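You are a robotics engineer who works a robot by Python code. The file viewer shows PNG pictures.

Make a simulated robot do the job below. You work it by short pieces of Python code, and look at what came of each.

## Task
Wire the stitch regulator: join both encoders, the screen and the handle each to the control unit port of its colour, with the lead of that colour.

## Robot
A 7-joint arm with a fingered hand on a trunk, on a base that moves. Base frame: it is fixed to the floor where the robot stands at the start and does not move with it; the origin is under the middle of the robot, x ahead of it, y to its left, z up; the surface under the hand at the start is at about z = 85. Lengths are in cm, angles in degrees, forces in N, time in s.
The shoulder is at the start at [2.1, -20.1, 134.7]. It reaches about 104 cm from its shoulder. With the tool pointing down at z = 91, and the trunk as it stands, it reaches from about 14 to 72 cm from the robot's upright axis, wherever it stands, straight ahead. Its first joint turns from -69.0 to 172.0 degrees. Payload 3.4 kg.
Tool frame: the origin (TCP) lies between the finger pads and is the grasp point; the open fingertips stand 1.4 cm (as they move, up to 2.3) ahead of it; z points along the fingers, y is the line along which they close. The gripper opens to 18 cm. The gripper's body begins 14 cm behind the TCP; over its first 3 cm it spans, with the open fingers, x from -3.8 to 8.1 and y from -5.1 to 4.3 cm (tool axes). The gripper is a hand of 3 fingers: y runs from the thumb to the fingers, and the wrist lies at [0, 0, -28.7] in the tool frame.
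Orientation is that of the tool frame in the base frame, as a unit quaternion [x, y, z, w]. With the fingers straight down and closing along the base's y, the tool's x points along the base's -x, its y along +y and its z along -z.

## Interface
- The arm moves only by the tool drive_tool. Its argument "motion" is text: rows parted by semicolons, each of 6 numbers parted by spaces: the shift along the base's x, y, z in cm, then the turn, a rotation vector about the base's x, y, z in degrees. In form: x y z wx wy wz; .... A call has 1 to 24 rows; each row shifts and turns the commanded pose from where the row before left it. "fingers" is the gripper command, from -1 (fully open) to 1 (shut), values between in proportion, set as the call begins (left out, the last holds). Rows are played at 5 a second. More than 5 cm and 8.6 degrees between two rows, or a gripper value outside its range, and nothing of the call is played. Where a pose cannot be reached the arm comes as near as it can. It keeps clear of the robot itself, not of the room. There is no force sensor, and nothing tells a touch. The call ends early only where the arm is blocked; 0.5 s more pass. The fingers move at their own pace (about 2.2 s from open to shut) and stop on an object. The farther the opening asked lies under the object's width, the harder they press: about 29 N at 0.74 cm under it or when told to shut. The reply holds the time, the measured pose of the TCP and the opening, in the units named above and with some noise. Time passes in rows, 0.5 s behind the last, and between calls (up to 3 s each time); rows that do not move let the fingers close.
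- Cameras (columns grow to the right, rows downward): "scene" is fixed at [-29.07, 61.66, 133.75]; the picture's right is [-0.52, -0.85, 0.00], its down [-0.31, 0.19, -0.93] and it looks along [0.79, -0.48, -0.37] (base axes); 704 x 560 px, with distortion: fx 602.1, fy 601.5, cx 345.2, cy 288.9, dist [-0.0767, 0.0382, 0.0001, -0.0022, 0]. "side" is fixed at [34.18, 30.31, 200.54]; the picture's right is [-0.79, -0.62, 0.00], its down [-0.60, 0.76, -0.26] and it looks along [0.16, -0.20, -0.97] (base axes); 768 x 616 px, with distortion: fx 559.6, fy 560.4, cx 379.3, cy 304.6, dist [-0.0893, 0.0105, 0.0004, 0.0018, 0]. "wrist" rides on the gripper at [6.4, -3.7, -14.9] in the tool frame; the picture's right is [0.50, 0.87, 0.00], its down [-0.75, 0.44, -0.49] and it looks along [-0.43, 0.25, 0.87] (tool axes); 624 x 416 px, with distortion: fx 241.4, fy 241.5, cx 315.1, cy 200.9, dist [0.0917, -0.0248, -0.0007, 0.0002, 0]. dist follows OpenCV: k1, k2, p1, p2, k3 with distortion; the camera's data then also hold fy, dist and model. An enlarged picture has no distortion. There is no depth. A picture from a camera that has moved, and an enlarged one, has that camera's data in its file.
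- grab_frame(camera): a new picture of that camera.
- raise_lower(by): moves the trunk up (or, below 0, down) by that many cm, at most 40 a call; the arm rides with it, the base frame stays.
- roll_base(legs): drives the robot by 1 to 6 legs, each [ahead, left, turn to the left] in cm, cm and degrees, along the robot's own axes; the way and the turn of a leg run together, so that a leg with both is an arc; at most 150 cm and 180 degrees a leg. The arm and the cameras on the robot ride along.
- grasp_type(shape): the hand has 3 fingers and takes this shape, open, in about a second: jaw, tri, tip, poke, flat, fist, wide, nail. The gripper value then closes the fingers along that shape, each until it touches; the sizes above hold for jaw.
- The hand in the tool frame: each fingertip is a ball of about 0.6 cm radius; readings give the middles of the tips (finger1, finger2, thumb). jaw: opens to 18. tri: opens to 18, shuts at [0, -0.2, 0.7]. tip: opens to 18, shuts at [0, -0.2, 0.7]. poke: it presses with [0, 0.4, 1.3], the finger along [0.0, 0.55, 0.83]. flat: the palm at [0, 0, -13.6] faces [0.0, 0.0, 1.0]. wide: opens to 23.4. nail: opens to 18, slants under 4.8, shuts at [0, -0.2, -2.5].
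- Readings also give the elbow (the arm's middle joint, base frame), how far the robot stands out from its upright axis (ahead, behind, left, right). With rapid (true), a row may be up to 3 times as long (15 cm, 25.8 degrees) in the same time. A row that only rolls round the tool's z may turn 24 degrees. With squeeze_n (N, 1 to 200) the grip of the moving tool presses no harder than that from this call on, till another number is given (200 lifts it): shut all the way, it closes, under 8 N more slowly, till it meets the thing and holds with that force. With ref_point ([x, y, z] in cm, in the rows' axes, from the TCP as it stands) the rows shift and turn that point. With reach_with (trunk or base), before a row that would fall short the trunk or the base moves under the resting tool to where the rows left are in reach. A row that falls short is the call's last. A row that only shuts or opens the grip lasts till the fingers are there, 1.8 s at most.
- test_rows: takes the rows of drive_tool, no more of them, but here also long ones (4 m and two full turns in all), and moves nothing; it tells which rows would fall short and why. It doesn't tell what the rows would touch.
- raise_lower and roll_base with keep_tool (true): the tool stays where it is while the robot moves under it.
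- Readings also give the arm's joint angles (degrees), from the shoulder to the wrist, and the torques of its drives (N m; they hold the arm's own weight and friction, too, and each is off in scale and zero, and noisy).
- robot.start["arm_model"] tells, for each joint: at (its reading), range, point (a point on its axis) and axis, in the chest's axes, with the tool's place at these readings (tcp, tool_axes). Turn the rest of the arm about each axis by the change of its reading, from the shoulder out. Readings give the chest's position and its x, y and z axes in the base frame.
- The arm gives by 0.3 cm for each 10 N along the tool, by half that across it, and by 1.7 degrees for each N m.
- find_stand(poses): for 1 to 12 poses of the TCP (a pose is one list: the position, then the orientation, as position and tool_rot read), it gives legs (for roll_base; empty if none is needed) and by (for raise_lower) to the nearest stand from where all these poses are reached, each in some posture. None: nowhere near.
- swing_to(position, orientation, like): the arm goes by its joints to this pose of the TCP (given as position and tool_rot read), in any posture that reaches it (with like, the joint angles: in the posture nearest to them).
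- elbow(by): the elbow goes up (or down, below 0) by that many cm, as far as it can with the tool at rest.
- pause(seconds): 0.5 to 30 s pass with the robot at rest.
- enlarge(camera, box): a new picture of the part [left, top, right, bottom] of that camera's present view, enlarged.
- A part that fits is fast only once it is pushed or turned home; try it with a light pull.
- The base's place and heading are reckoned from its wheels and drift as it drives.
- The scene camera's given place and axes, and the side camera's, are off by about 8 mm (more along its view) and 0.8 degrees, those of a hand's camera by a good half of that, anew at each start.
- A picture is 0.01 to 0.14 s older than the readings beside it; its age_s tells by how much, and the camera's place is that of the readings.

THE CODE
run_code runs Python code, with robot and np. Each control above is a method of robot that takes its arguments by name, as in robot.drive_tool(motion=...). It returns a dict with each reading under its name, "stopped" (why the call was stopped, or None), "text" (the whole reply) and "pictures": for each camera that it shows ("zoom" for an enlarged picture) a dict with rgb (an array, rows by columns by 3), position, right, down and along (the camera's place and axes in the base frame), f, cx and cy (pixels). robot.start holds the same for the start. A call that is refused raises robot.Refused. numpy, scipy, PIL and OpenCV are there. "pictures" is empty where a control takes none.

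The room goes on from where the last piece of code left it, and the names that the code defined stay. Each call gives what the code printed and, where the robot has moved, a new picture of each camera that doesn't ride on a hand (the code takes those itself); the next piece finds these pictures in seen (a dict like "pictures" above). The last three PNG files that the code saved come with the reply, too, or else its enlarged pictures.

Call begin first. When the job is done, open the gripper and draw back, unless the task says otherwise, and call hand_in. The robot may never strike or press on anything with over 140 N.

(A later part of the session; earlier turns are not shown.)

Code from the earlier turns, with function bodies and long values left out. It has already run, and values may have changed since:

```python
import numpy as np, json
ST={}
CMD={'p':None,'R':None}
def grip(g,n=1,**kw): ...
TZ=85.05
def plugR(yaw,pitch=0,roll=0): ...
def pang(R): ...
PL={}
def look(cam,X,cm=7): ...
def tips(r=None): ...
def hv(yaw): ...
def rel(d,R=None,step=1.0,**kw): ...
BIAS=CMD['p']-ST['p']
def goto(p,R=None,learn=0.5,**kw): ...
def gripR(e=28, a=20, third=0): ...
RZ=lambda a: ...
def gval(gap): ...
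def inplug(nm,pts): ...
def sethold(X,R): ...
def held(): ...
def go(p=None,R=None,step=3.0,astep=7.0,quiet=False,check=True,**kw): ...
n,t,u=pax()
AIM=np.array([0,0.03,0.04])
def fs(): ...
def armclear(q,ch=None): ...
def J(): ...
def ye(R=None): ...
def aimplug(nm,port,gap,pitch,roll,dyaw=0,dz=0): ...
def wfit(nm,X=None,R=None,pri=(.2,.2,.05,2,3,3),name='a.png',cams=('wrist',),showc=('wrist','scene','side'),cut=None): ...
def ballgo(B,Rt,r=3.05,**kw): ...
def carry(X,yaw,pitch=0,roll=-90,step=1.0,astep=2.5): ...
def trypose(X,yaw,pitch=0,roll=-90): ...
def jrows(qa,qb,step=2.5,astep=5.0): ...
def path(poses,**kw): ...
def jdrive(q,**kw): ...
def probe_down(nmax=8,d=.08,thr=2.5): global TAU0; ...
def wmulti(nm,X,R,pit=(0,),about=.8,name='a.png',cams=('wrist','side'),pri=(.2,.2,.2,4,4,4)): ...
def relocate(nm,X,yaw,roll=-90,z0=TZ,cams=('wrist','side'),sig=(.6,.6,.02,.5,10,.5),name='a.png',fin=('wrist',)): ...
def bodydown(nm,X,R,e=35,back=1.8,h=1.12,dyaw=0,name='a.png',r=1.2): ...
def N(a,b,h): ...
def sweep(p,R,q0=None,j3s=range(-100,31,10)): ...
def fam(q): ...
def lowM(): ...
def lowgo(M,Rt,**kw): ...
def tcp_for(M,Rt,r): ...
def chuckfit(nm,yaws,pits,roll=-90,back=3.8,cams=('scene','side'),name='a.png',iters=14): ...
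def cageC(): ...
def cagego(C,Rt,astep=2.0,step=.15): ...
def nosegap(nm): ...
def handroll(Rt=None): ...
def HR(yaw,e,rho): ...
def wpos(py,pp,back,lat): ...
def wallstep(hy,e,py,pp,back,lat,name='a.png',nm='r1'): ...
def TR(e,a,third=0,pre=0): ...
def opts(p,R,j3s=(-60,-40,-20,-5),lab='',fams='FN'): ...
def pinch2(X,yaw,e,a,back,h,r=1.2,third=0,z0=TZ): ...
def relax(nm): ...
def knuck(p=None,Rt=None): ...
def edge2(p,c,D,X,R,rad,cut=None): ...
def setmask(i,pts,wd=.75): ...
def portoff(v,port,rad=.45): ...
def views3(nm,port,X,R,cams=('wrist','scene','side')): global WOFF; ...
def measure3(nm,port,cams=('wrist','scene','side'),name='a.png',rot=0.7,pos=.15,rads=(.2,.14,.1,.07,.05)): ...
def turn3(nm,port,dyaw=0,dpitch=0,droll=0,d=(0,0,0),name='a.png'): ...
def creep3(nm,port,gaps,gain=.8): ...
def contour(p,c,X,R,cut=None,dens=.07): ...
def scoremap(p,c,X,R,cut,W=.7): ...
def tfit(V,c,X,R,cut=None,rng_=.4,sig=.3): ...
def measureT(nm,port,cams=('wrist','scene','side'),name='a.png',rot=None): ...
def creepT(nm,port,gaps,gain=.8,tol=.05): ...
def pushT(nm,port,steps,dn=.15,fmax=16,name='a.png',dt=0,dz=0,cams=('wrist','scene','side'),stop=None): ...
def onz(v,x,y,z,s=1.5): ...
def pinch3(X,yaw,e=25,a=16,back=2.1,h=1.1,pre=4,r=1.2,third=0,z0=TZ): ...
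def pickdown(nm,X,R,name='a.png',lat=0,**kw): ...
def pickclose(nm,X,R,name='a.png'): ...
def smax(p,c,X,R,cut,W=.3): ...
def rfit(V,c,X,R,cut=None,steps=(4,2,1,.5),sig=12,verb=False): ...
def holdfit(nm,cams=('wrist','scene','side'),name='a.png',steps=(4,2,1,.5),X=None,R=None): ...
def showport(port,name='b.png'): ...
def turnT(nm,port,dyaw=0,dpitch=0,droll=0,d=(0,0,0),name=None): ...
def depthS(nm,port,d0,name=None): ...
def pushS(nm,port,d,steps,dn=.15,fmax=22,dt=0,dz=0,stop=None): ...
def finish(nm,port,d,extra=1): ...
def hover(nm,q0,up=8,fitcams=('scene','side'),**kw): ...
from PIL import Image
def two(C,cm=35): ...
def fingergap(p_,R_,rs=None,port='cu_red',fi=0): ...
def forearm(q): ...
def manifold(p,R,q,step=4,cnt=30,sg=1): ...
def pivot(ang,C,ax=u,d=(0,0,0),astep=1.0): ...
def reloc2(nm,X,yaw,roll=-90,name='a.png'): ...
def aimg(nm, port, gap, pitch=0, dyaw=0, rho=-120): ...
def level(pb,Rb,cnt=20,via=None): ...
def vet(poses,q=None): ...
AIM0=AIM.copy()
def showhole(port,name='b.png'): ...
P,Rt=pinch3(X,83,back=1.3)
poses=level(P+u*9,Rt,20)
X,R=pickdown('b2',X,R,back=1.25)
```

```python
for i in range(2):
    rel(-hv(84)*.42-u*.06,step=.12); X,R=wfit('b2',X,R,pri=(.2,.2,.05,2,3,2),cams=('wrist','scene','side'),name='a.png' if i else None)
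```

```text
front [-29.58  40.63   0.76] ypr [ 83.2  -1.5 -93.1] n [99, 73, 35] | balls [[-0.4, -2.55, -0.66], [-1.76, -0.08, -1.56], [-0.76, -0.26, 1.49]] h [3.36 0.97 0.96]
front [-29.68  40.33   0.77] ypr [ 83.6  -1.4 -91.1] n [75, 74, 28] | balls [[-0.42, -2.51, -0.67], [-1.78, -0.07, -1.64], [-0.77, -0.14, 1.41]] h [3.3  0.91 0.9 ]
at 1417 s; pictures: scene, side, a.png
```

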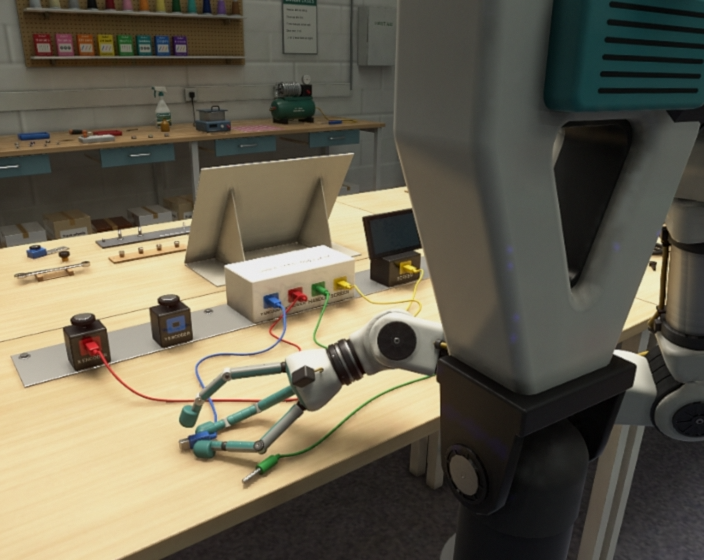

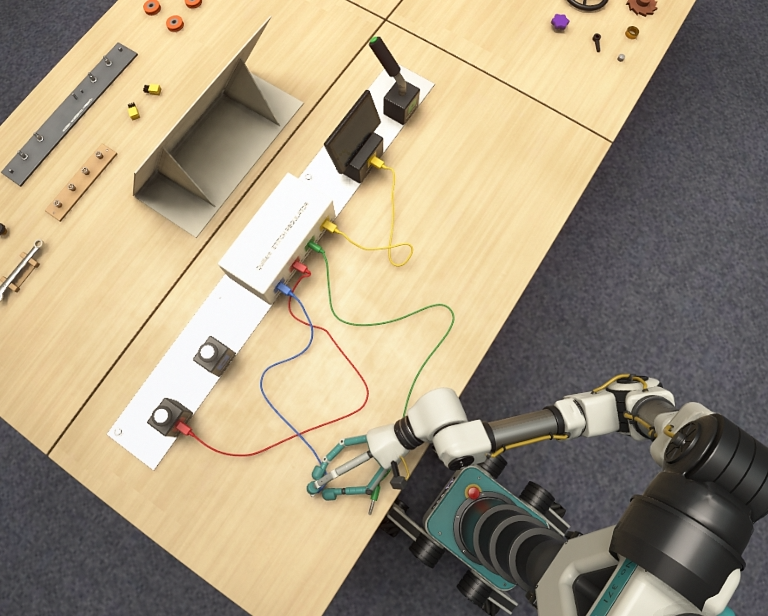

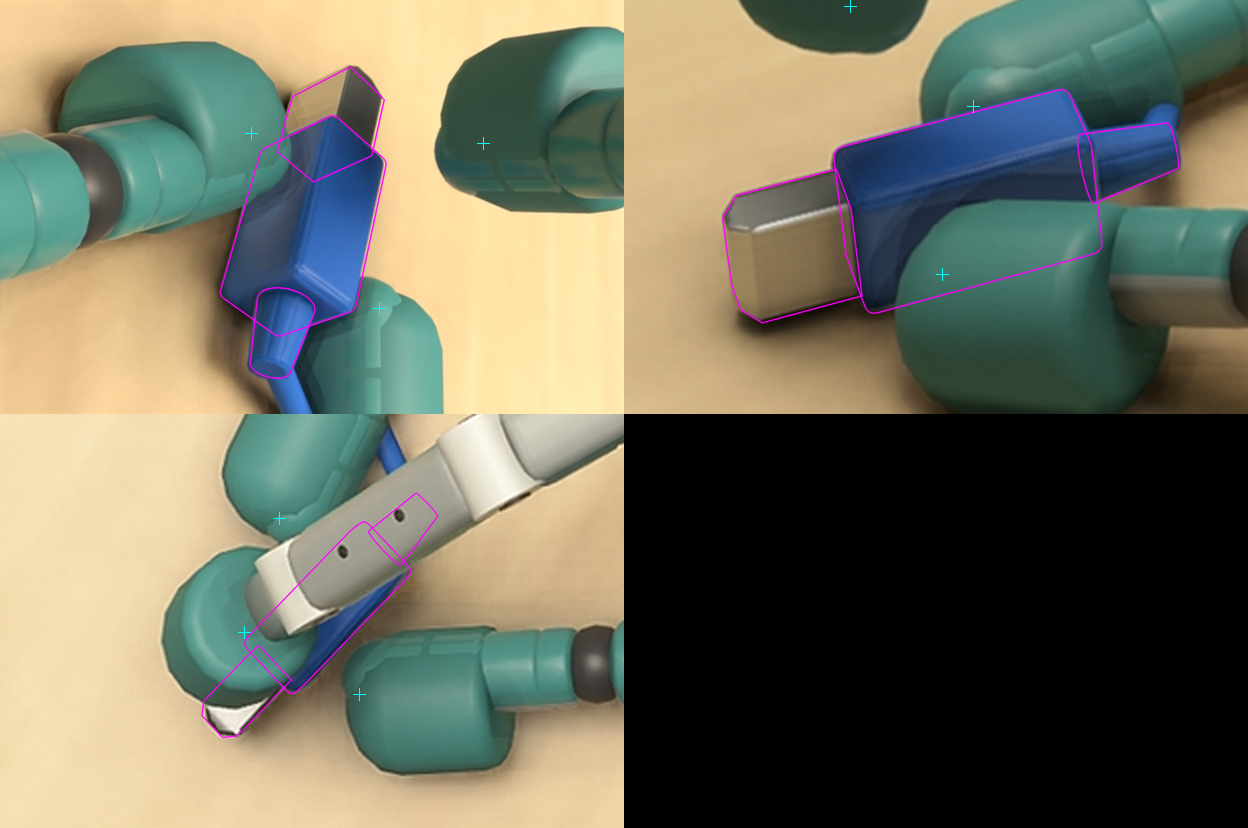

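```python
grip(gval(1.0),7,squeeze_n=5); print(fs()); sethold(X,plugR(77,0,-90)); rel(u*1.2,step=.25)
X,R=holdfit('b2',steps=(4,2,1))
E=X-R.apply([3.6,0,0]); Q=RZ(48); pb=E+Q.apply(CMD['p']-BIAS-E)+hv(125)*1.5+np.array([1.5,0,0]); poses=level(pb,Q*CMD['R'],14); vet(poses)
```

```text
gap 1.0 tips [[0.63, 0.4, 0.61], [-0.95, 0.81, 0.78], [0.01, -1.2, 0.73]] pos [np.float64(39.047301882925666), np.float64(42.244973731497915), np.float64(86.91218419034485)]
r [0.75 1.23 1.2 ] s [ 0.03 -0.23  0.01] z [0.61 0.78 0.73] gap 1.00
score 31.2 -> 70.4 [0. 5. 1.] 72
front [-29.17  40.15   2.05] ypr [ 72.  -1. -90.] [(82, 91), (120, 128), (73, 74)] balls [[-0.68, -1.55, 0.0], [-1.3, -0.25, -1.11], [-1.16, -0.18, 1.08]] tool vs plug: toward W 24.1, toward T -3.7
[ 14  34 -57 118  58 -34  34] e0.00 m26 c9.5
[ 20  33 -55 113  78 -42  16] e0.00 m31 c9.4
[ 25  30 -53 106  90 -53   3] e0.00 m38 c9.5
[ 31  27 -55  97  99 -63  -6] e0.00 m47 c9.7
[ 36  24 -57  91 104 -69 -12] e0.00 m46 c9.8
at 1421 s; pictures: scene, side, a.png
```

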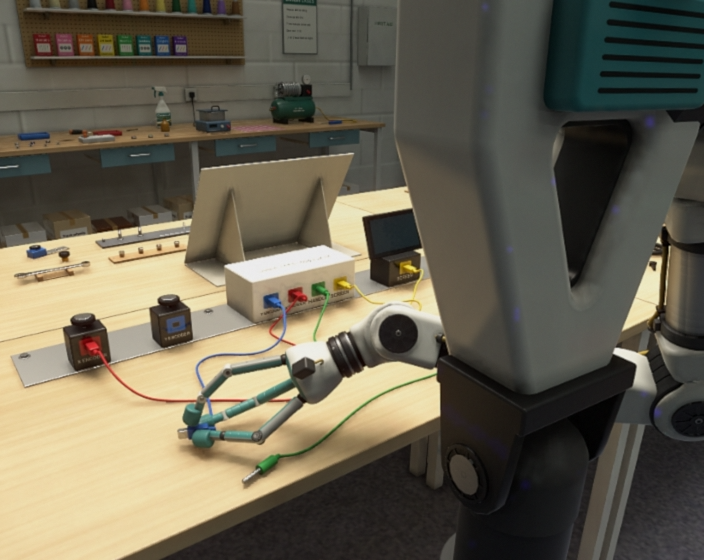

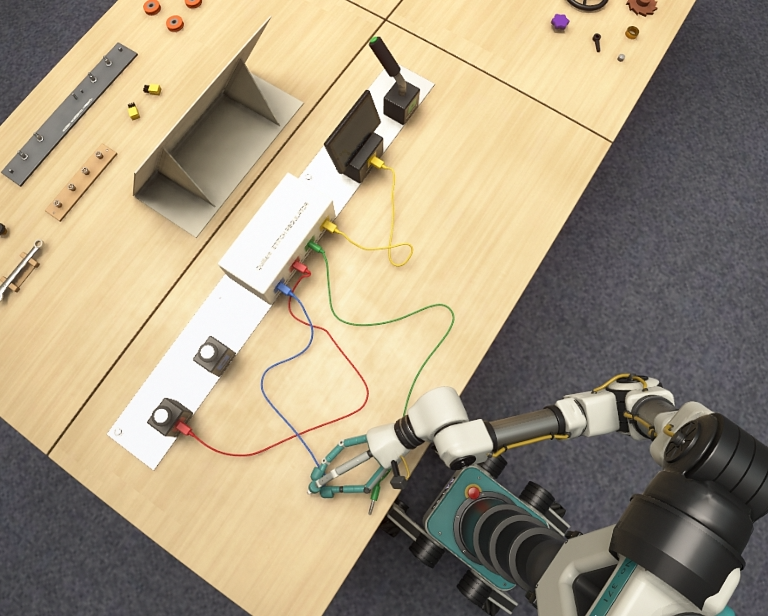

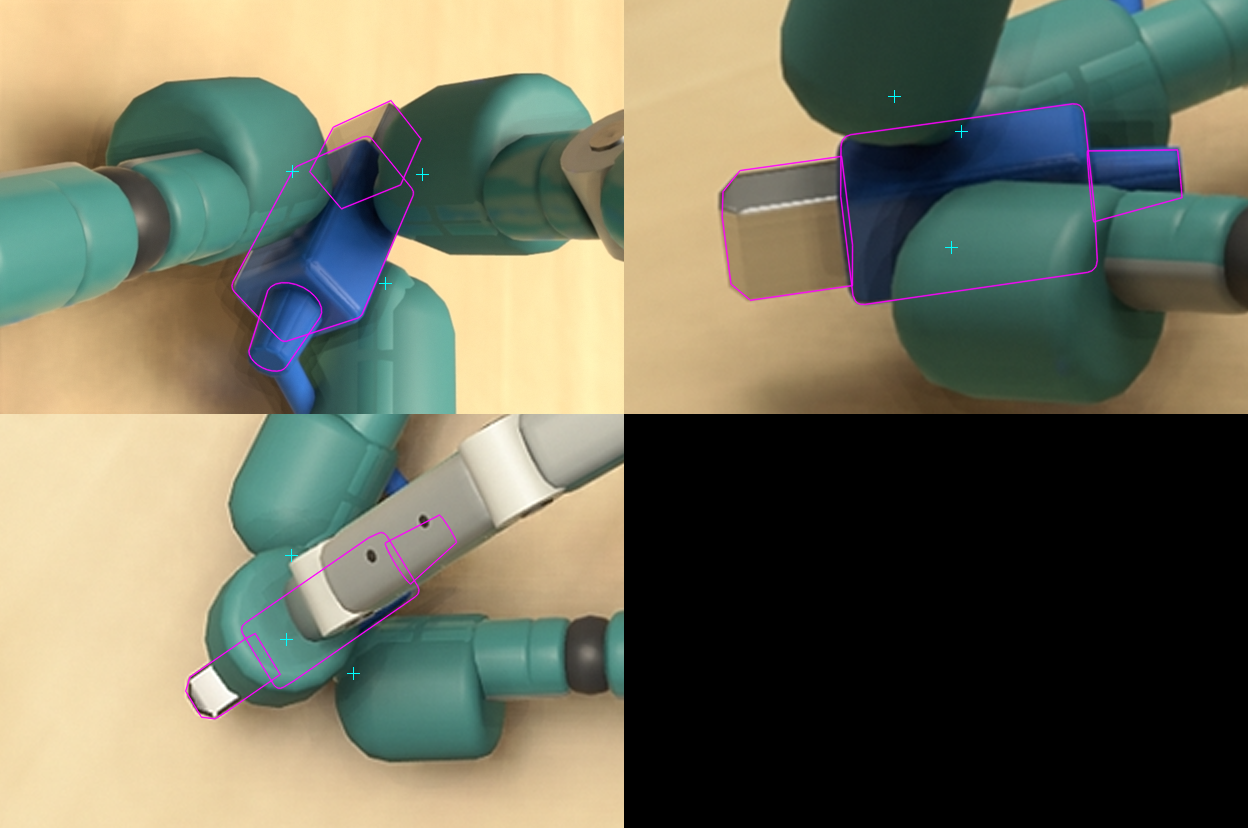

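```python
path(poses); rel(hv(105)*4,step=.8); print(fs())
X,R=holdfit('b2',steps=(3,1.5)); v=look('side',X-R.apply([4,0,0]),22); Image.fromarray(v['rgb']).save('b.png')
```

```text
[ 34.  22. -54.  91. 100. -72. -10.] [38.2 43.1 88.2] [115.8  24.8] err [0.   0.01 0.13] c 9.8
r [0.97 1.23 1.2 ] s [-0.05 -0.23 -0.06] z [0.64 0.78 0.8 ] gap 1.00
score 55.1 -> 63.4 [-1.5 -1.5  0. ] 54
front [-32.32  44.91   2.05] ypr [121.9  -0.9 -91.7] [(95, 103), (52, 79), (70, 81)] balls [[-0.75, -1.71, -0.12], [-1.33, -0.27, -1.16], [-1.13, -0.25, 1.03]] tool vs plug: toward W 24.2, toward T -4.5
at 1425 s; pictures: scene, side, a.png, b.png
```

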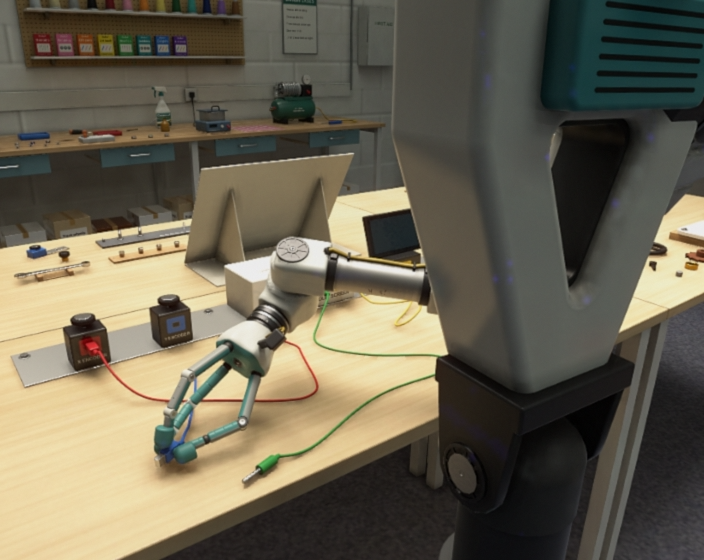

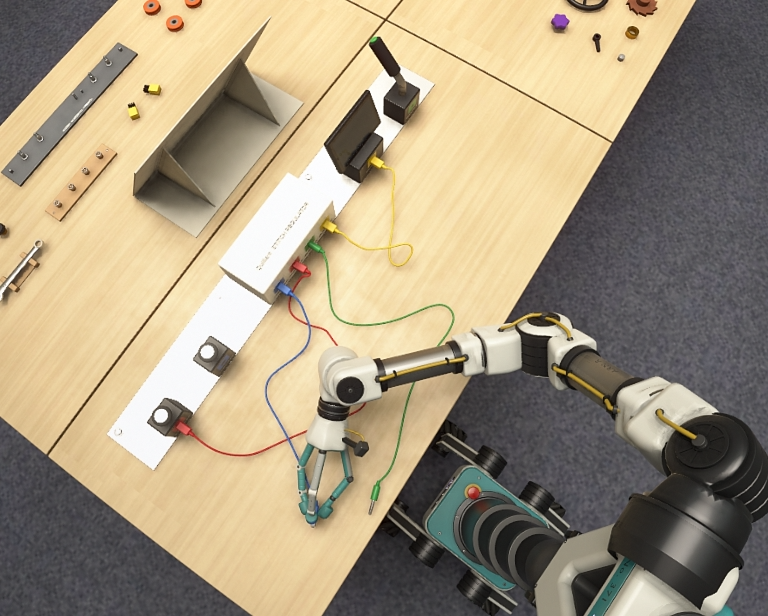

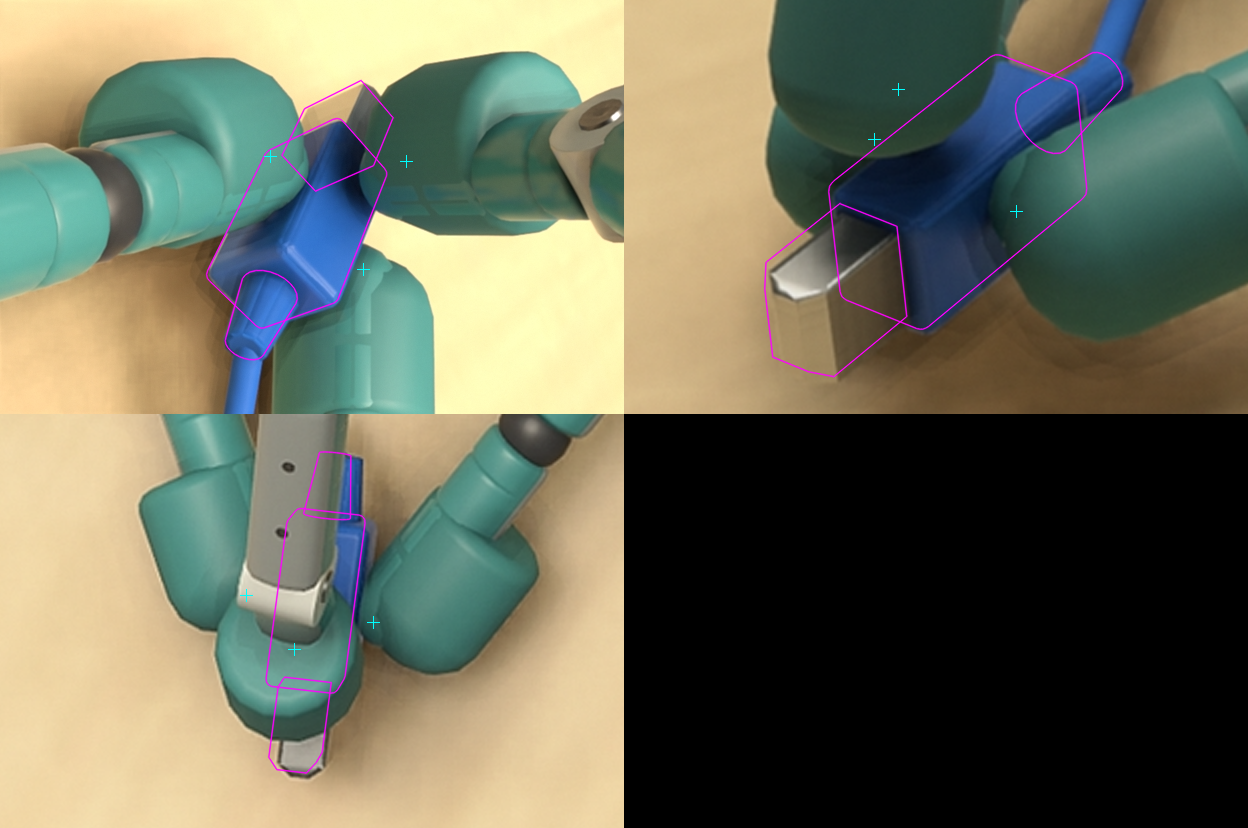

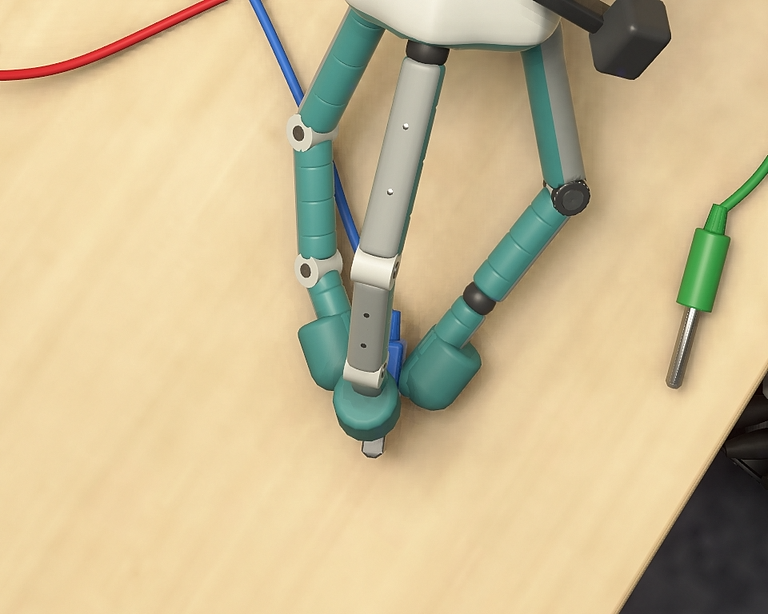

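```python
rel(-u*1.22,step=.2); grip(gval(2.3),6,squeeze_n=10); print(fs()); X,R=held(); X[2]=TZ+.785
X,R=wfit('b2',X,R,pri=(.2,.2,.05,1,3,1),cams=('wrist','scene','side'),name=None)
m=inplug('b2',tips()[1:]).mean(0); yw=pang(R)[0]; print(m,yw); M=tips()[1:].mean(0)
Rt=RZ(yw)*gripR(23,14,0)*RZ(2.5); M2=M+hv(yw)*(-2.0-m[0])-np.cross(u,hv(yw))*m[2]*.6; P=M2-Rt.apply(np.array(ST['r']['fingertips'])[1:].mean(0))
go(P+CMD['p']-ST['p'],Rt,step=.12,astep=1.5,quiet=True); print(knuck(),J().round(),'c %.1f'%armclear(J()))
X,R=wfit('b2',X,R,pri=(.2,.2,.05,1,3,1),cams=('wrist','scene','side')); print(fs())
```

```text
gap 2.12 tips [[1.53, 0.9, 0.63], [-1.55, 0.94, 0.83], [0.04, -1.84, 0.76]] pos [np.float64(37.25730188292567), np.float64(46.994973731497915), np.float64(87.12218419034484)]
r [1.77 1.81 1.84] s [ 0.01 -0.04  0.04] z [0.63 0.83 0.76] gap 2.12
front [-32.17  45.17   0.86] ypr [118.4  -0.2 -89.1] n [73, 38, 34] | balls [[-0.51, -2.56, -0.3], [-1.54, -0.0, -1.7], [-1.38, -0.16, 1.5]] h [3.41 0.84 1.05]
[-1.462 -0.081 -0.098] 118.36202288012326
[9.97 0.91 1.31] [ 26.  23. -54.  99.  92. -58.  -4.] c 7.9
front [-32.06  44.93   0.73] ypr [119.1  -3.8 -89.1] n [78, 52, 26] | balls [[-1.0, -2.64, -0.26], [-2.18, 0.04, -1.44], [-1.27, -0.15, 1.6]] h [3.43 0.81 0.99]
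r [1.77 1.85 1.84] s [0.01 0.06 0.04] z [0.63 0.71 0.76] gap 2.19
at 1432 s; pictures: scene, side, a.png
```

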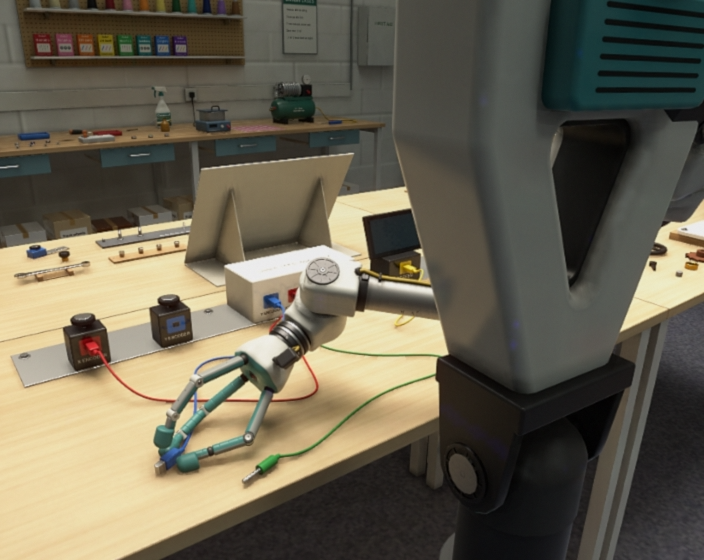

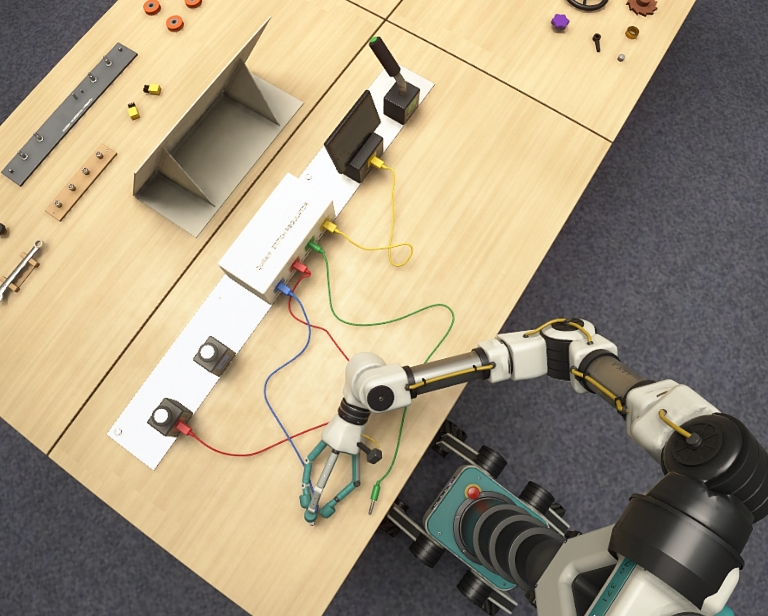

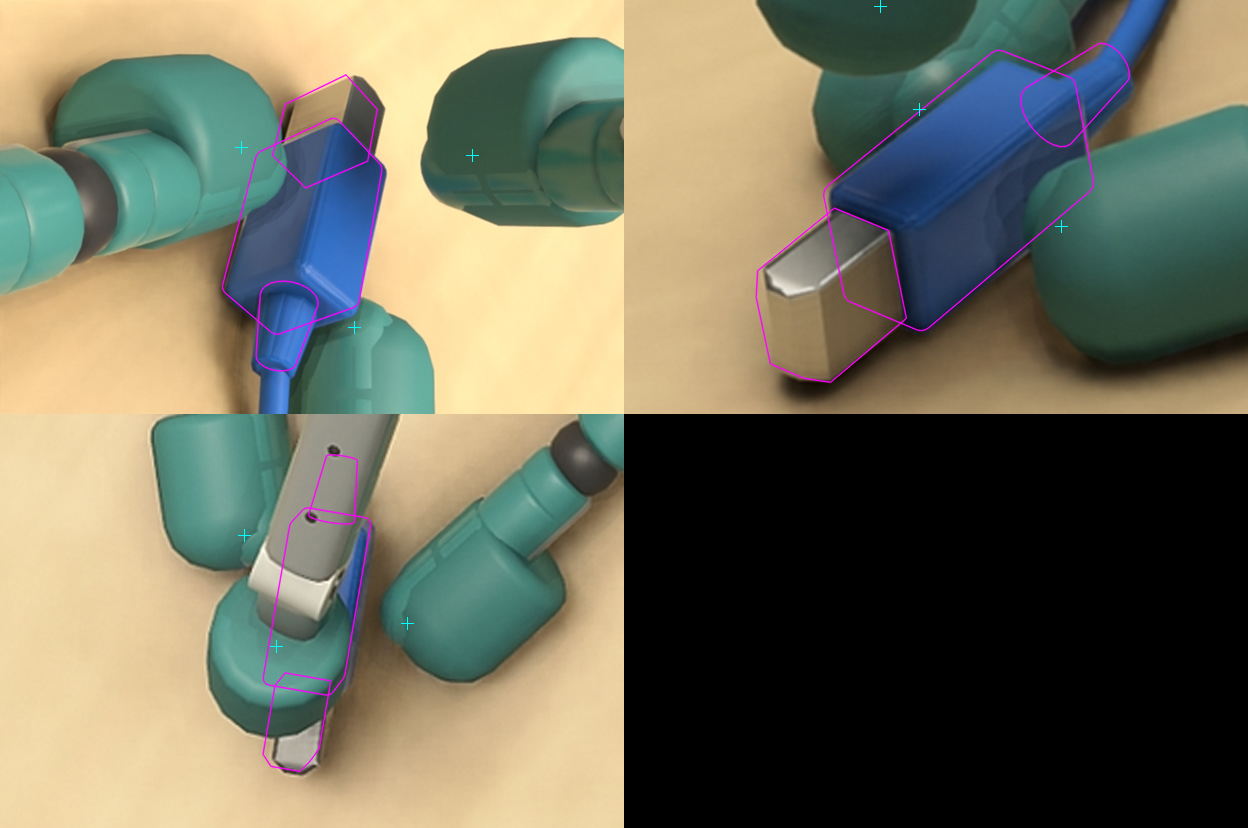

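```python
rel(-hv(119)*.27-u*.04,step=.1); X,R=wfit('b2',X,plugR(119,0,-90),pri=(.2,.2,.05,1,3,1),cams=('wrist','scene','side'),name=None)
grip(gval(1.0),7,squeeze_n=5); print(fs()); grip(gval(.5),5,squeeze_n=10); print(fs()); sethold(X,plugR(113,-1,-90)); rel(u*1.0,step=.2)
X,R=holdfit('b2'); p_,R_=aimplug('b2','encY',-1.32,-2,0); print(handroll(R_),knuck(p_,R_),fs())
```

```text
front [-32.07  44.82   0.76] ypr [118.8  -2.1 -93.1] n [102, 53, 31] | balls [[-0.88, -2.58, -0.56], [-2.08, 0.08, -1.49], [-1.24, -0.23, 1.46]] h [3.39 0.84 0.95]
gap 1.28 tips [[0.59, 0.46, 0.5], [-1.05, 0.78, 0.69], [0.05, -1.21, 0.74]] pos [np.float64(37.547301882925666), np.float64(46.244973731497915), np.float64(86.81218419034485)]
r [0.74 1.3  1.21] s [ 0.1  -0.15  0.05] z [0.5  0.69 0.74] gap 1.28
gap 1.11 tips [[0.5, 0.29, 0.51], [-0.92, 0.75, 0.65], [-0.07, -1.1, 0.76]] pos [np.float64(37.547301882925666), np.float64(46.23497373149792), np.float64(86.80218419034485)]
r [0.58 1.17 1.1 ] s [ 0.   -0.19 -0.07] z [0.51 0.65 0.76] gap 1.11
score 52.4 -> 66.8 [-4.  2.  3.] 119
front [-31.95  44.91   1.94] ypr [110.9  -3.9 -94.1] [(57, 71), (100, 100), (100, 101)] balls [[-1.67, -1.18, -0.35], [-2.0, -0.07, -1.3], [-1.7, -0.1, 0.71]] tool vs plug: toward W 19.5, toward T -4.6
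tool [24.7  6.4] balls [3.72 2.9  4.84] knuckles [ 3.54 -0.17 10.15] cam 9.4 wrist -0.3
-20.5 [ 3.54 -0.16 10.15] r [0.58 1.17 1.1 ] s [ 0.   -0.19 -0.07] z [0.51 0.65 0.76] gap 1.11
at 1437 s; pictures: scene, side, a.png
```

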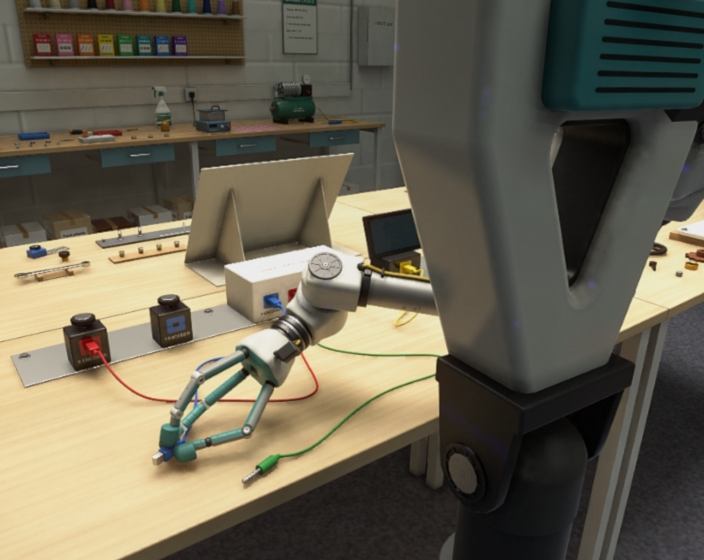

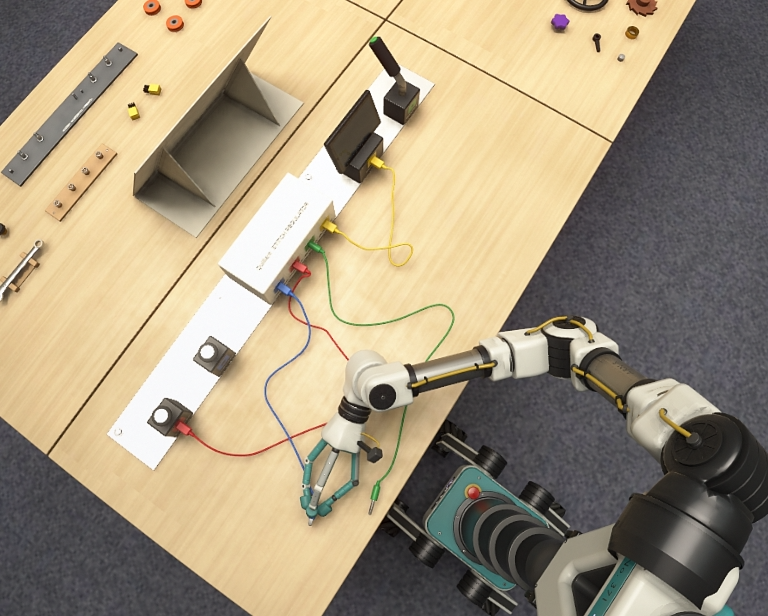

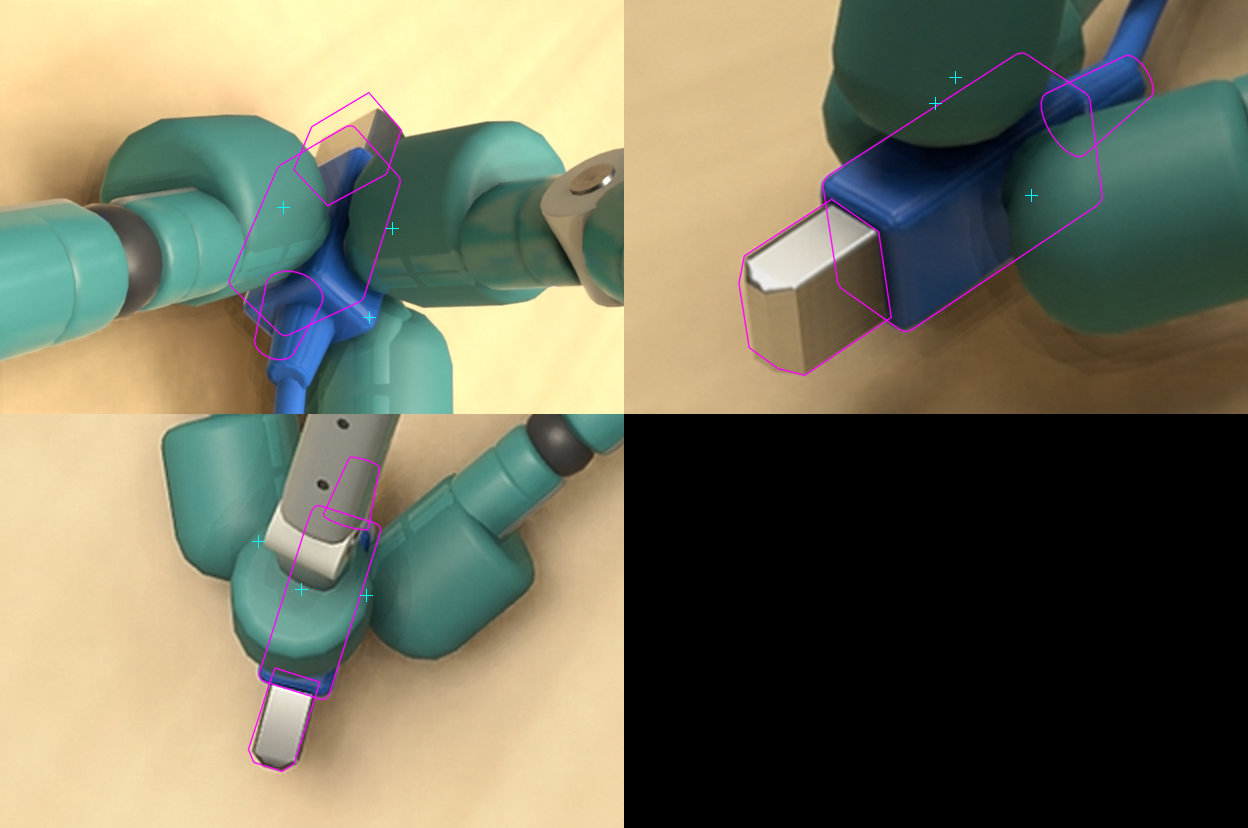

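```python
X,R=holdfit('b2',X=X,R=plugR(114,-1,-91),steps=(2,1,.5)); p_,R_=aimplug('b2','encY',-1.32,-2,0); print(handroll(R_),knuck(p_,R_),fs(),ye())
```

```text
score 83.7 -> 94.0 [-1.5  0.   1. ] 82
front [-31.95  44.91   1.95] ypr [114.   -2.  -92.5] [(53, 97), (100, 100), (100, 101)] balls [[-1.64, -1.24, -0.24], [-2.06, -0.17, -1.2], [-1.65, -0.13, 0.8]] tool vs plug: toward W 21.5, toward T -7.8
tool [26.8  9.7] balls [3.82 3.01 4.93] knuckles [ 4.09  0.39 10.62] cam 10.4 wrist 1.5
-20.7 [ 4.09  0.39 10.62] r [0.58 1.17 1.1 ] s [ 0.   -0.19 -0.07] z [0.51 0.65 0.76] gap 1.11 [104.5  23. ]
at 1437 s; pictures: a.png
```

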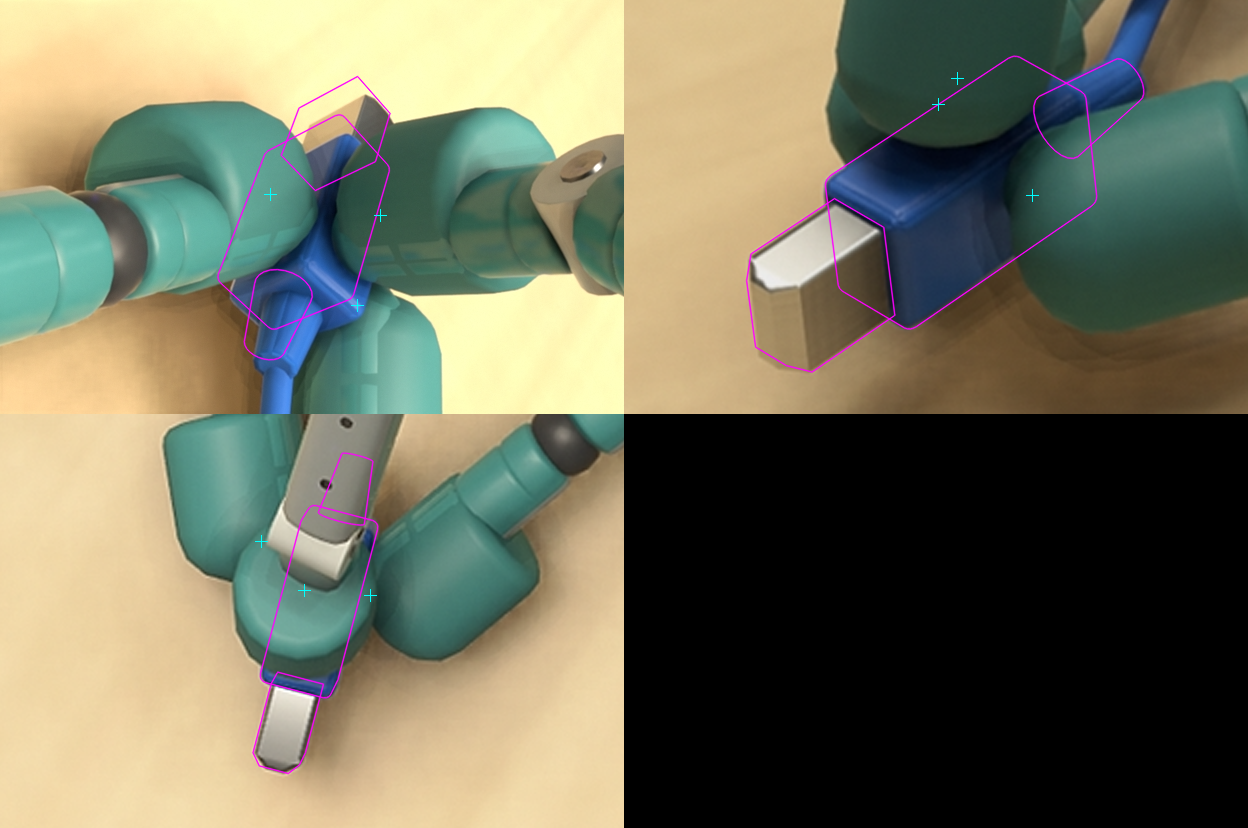

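```python
rel(-u*1.0,step=.2); grip(gval(2.2),6,squeeze_n=10); print(fs()); X,R=held(); X[2]=TZ+.785
X,R=wfit('b2',X,plugR(pang(R)[0]+2,0,-90),pri=(.2,.2,.05,1,3,1),cams=('wrist','scene','side'),name=None)
M=tips()[1:].mean(0); yw=pang(R)[0]; Rt=RZ(yw-21+14)*gripR(23,14,0)*RZ(2.5); P=M-Rt.apply(np.array(ST['r']['fingertips'])[1:].mean(0))
go(P+CMD['p']-ST['p'],Rt,step=.12,astep=1.5,quiet=True); print(knuck(),J().round(),'c %.1f'%armclear(J()),ye())
X,R=wfit('b2',X,R,pri=(.2,.2,.05,1,3,1),cams=('wrist','scene','side')); print(fs())
```

```text
gap 2.3 tips [[1.53, 0.91, 0.66], [-1.48, 0.87, 0.76], [-0.03, -1.68, 0.71]] pos [np.float64(37.42730188292567), np.float64(46.32497373149791), np.float64(86.94218419034485)]
r [1.78 1.72 1.68] s [ 0.02 -0.01 -0.03] z [0.66 0.76 0.71] gap 2.30
front [-32.13  44.59   0.71] ypr [120.4  -2.6 -87.7] n [28, 46, 41] | balls [[-0.83, -2.54, -0.46], [-2.02, -0.02, -1.61], [-1.22, -0.05, 1.21]] h [3.27 0.76 0.87]
[10.11  1.03  1.44] [ 24.  25. -54. 103.  88. -53.   0.] c 7.8 [99.6 22.9]
front [-32.11  44.48   0.8 ] ypr [124.6  -6.3 -94.7] n [52, 44, 54] | balls [[-1.05, -2.6, -0.95], [-2.44, 0.23, -1.64], [-1.0, -0.34, 1.07]] h [3.56 0.97 1.16]
r [1.78 1.95 1.68] s [ 0.02  0.02 -0.03] z [0.66 0.63 0.71] gap 2.42
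at 1442 s; pictures: scene, side, a.png
```

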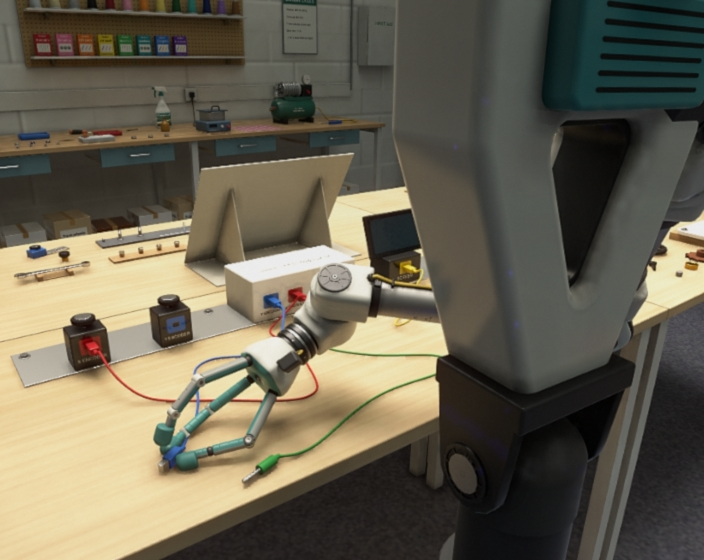

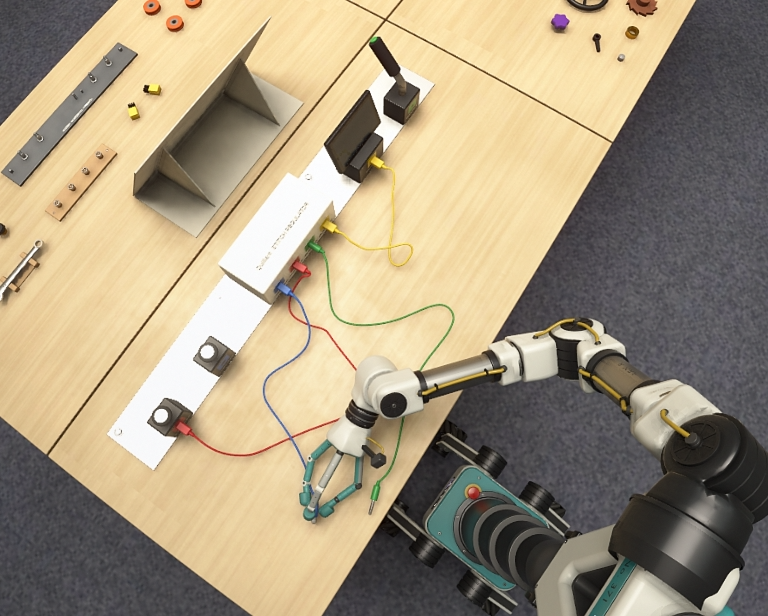

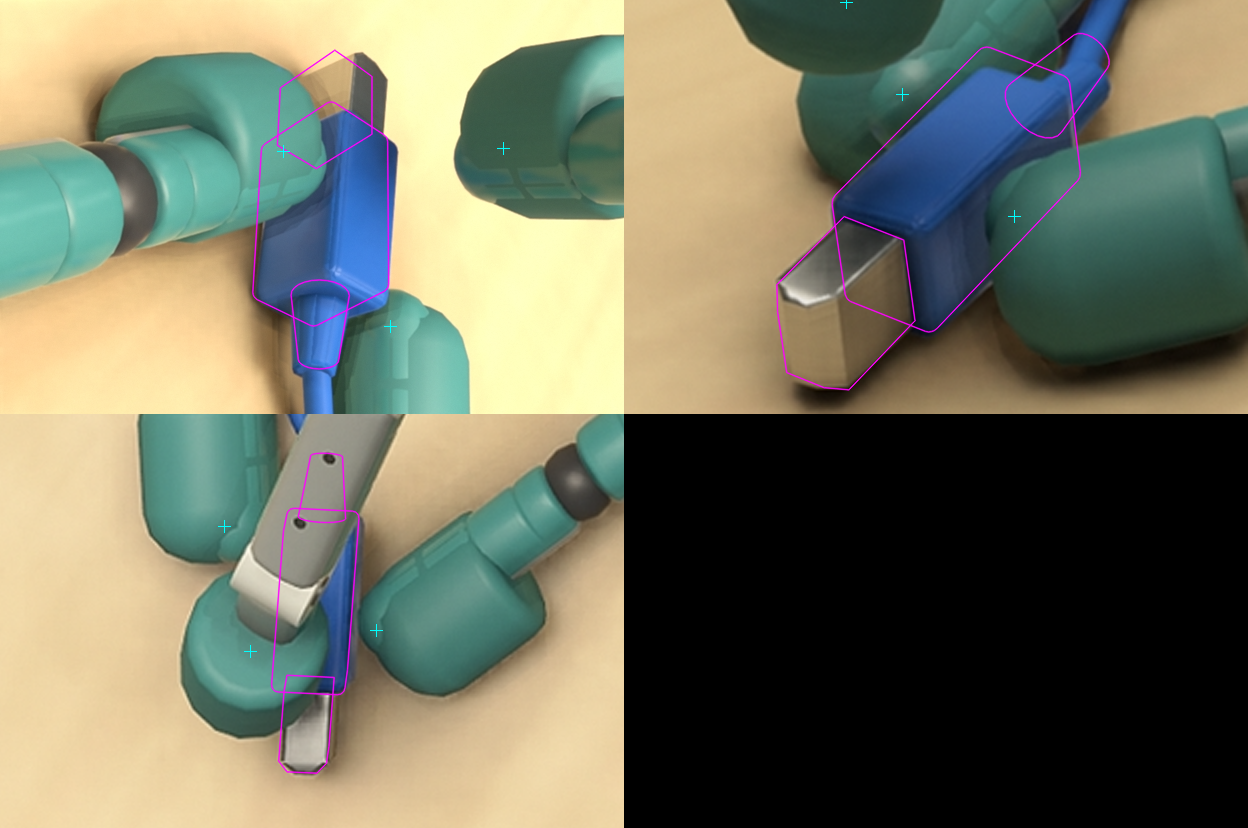

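```python
rel(-hv(120)*.1-u*.1,step=.1)
grip(gval(1.0),7,squeeze_n=5); print(fs()); grip(gval(.5),5,squeeze_n=10); print(fs()); sethold(X,plugR(113,-2,-92)); rel(u*1.0,step=.2)
X,R=holdfit('b2'); X,R=holdfit('b2',steps=(2,1,.5)); p_,R_=aimplug('b2','encY',-1.32,-2,0); print(handroll(R_),knuck(p_,R_),fs())
```

```text
gap 1.11 tips [[0.6, 0.55, 0.44], [-0.78, 0.75, 0.69], [0.02, -1.16, 0.67]] pos [np.float64(37.41730188292566), np.float64(46.12497373149792), np.float64(86.87218419034484)]
r [0.79 1.05 1.16] s [ 0.18 -0.26  0.02] z [0.44 0.69 0.67] gap 1.11
gap 1.21 tips [[0.5, 0.27, 0.5], [-0.78, 0.75, 0.69], [-0.05, -1.15, 0.7]] pos [np.float64(37.407301882925665), np.float64(46.14497373149791), np.float64(86.87218419034484)]
r [0.57 1.05 1.15] s [-0.02 -0.26 -0.05] z [0.5  0.69 0.7 ] gap 1.21
score 10.0 -> 50.4 [-1.5  4.5  2. ] 106
front [-31.82  44.7    1.85] ypr [108.6  -3.9 -93.7] [(57, 87), (102, 103), (97, 98)] balls [[-1.67, -1.13, -0.33], [-1.94, -0.13, -1.24], [-1.71, -0.15, 0.76]] tool vs plug: toward W 19.5, toward T -7.0
score 74.8 -> 92.6 [-1.5 -1.5 -2. ] 90
front [-31.8   44.7    1.83] ypr [110.2  -2.  -95.2] [(56, 98), (102, 102), (97, 98)] balls [[-1.63, -1.21, -0.29], [-1.96, -0.19, -1.17], [-1.67, -0.25, 0.83]] tool vs plug: toward W 21.7, toward T -7.8
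tool [27.   9.7] balls [3.75 3.08 4.91] knuckles [ 3.75  0.58 10.68] cam 10.1 wrist 1.4
-17.7 [ 3.75  0.59 10.68] r [0.57 1.05 1.11] s [-0.02 -0.26  0.01] z [0.5  0.69 0.66] gap 1.22
at 1448 s; pictures: scene, side, a.png
```

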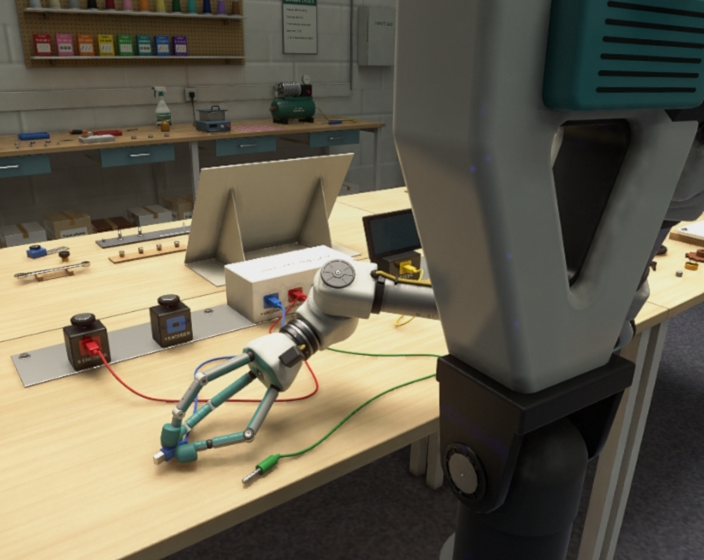

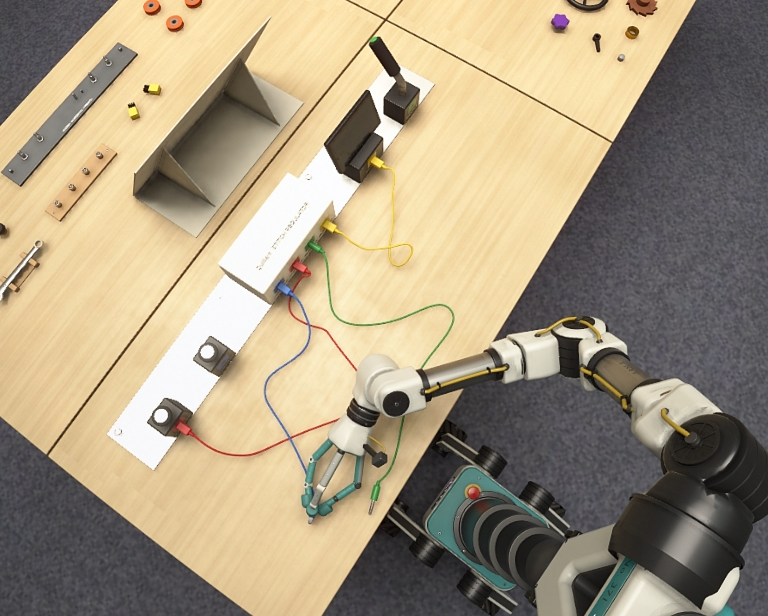

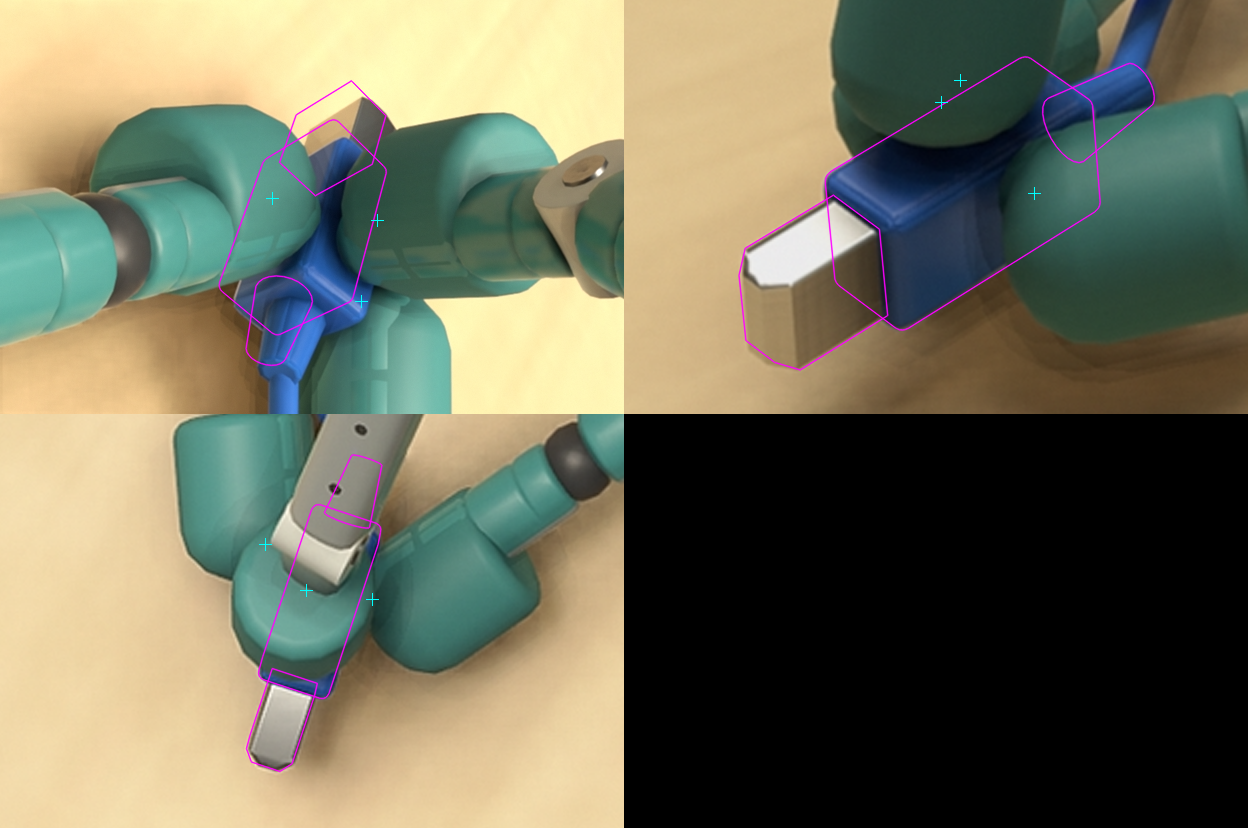

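```python
rel(u*9,step=1.5); print(J().round(),fs())
pS,RS=aimplug('b2','encY',-1.3,-2,0); opts(pS,RS,j3s=(-60,-45,-30,-15,0,15))
p1,R1=aimplug('b2','encY',6,-2,0); poses=level(p1+u*6,R1,24); vet(poses)
```

```text
[ 28.  28. -52. 115.  85. -55.  15.] r [0.57 1.05 1.11] s [-0.02 -0.26  0.01] z [0.5  0.69 0.66] gap 1.22
tool [27.   9.7] balls [3.75 3.08 4.91] knuckles [ 3.75  0.58 10.68] cam 10.1 wrist 1.4
-- 
   [ 32  25 -60  90 146  25  59] m18 c4.6 [ 20.  -5. 105.]
   [ 24  20 -45  87 159  17  35] m5 c3.7 [ 17.  -3. 102.]
   [  16   11  -30   76 -142    4  -38] m22 c2.5 [13.  2. 99.]
   [  5 -12 -15  88  26 -20 125] m11 c3.6 [ 6. 17. 98.]
   [  5 -24   0  90  37 -31 100] m-1 c4.0 [  6.  24. 100.]
   [  8 -35  15  90  40 -40  84] m-12 c4.7 [  8.  30. 104.]
tool [27.   9.7] balls [3.75 3.08 4.91] knuckles [ 3.75  0.58 10.68] cam 10.1 wrist 1.4
[ 26  32 -53 117  81 -46  32] e0.00 m27 c16.2
[ 21  33 -50 118  73 -40  51] e0.00 m26 c15.3
[ 16  32 -48 119  61 -35  72] e0.00 m25 c14.5
[  9  26 -42 118  49 -34  89] e0.00 m26 c13.7
[  2  18 -35 117  39 -35 103] e0.00 m27 c12.7
[ -2   9 -30 115  30 -34 115] e0.00 m29 c11.8
[ -4   0 -25 111  20 -31 128] e0.00 m23 c10.8
[ -5 -10 -21 107  10 -26 141] e0.00 m13 c9.9
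at 1449 s; pictures: scene, side
```

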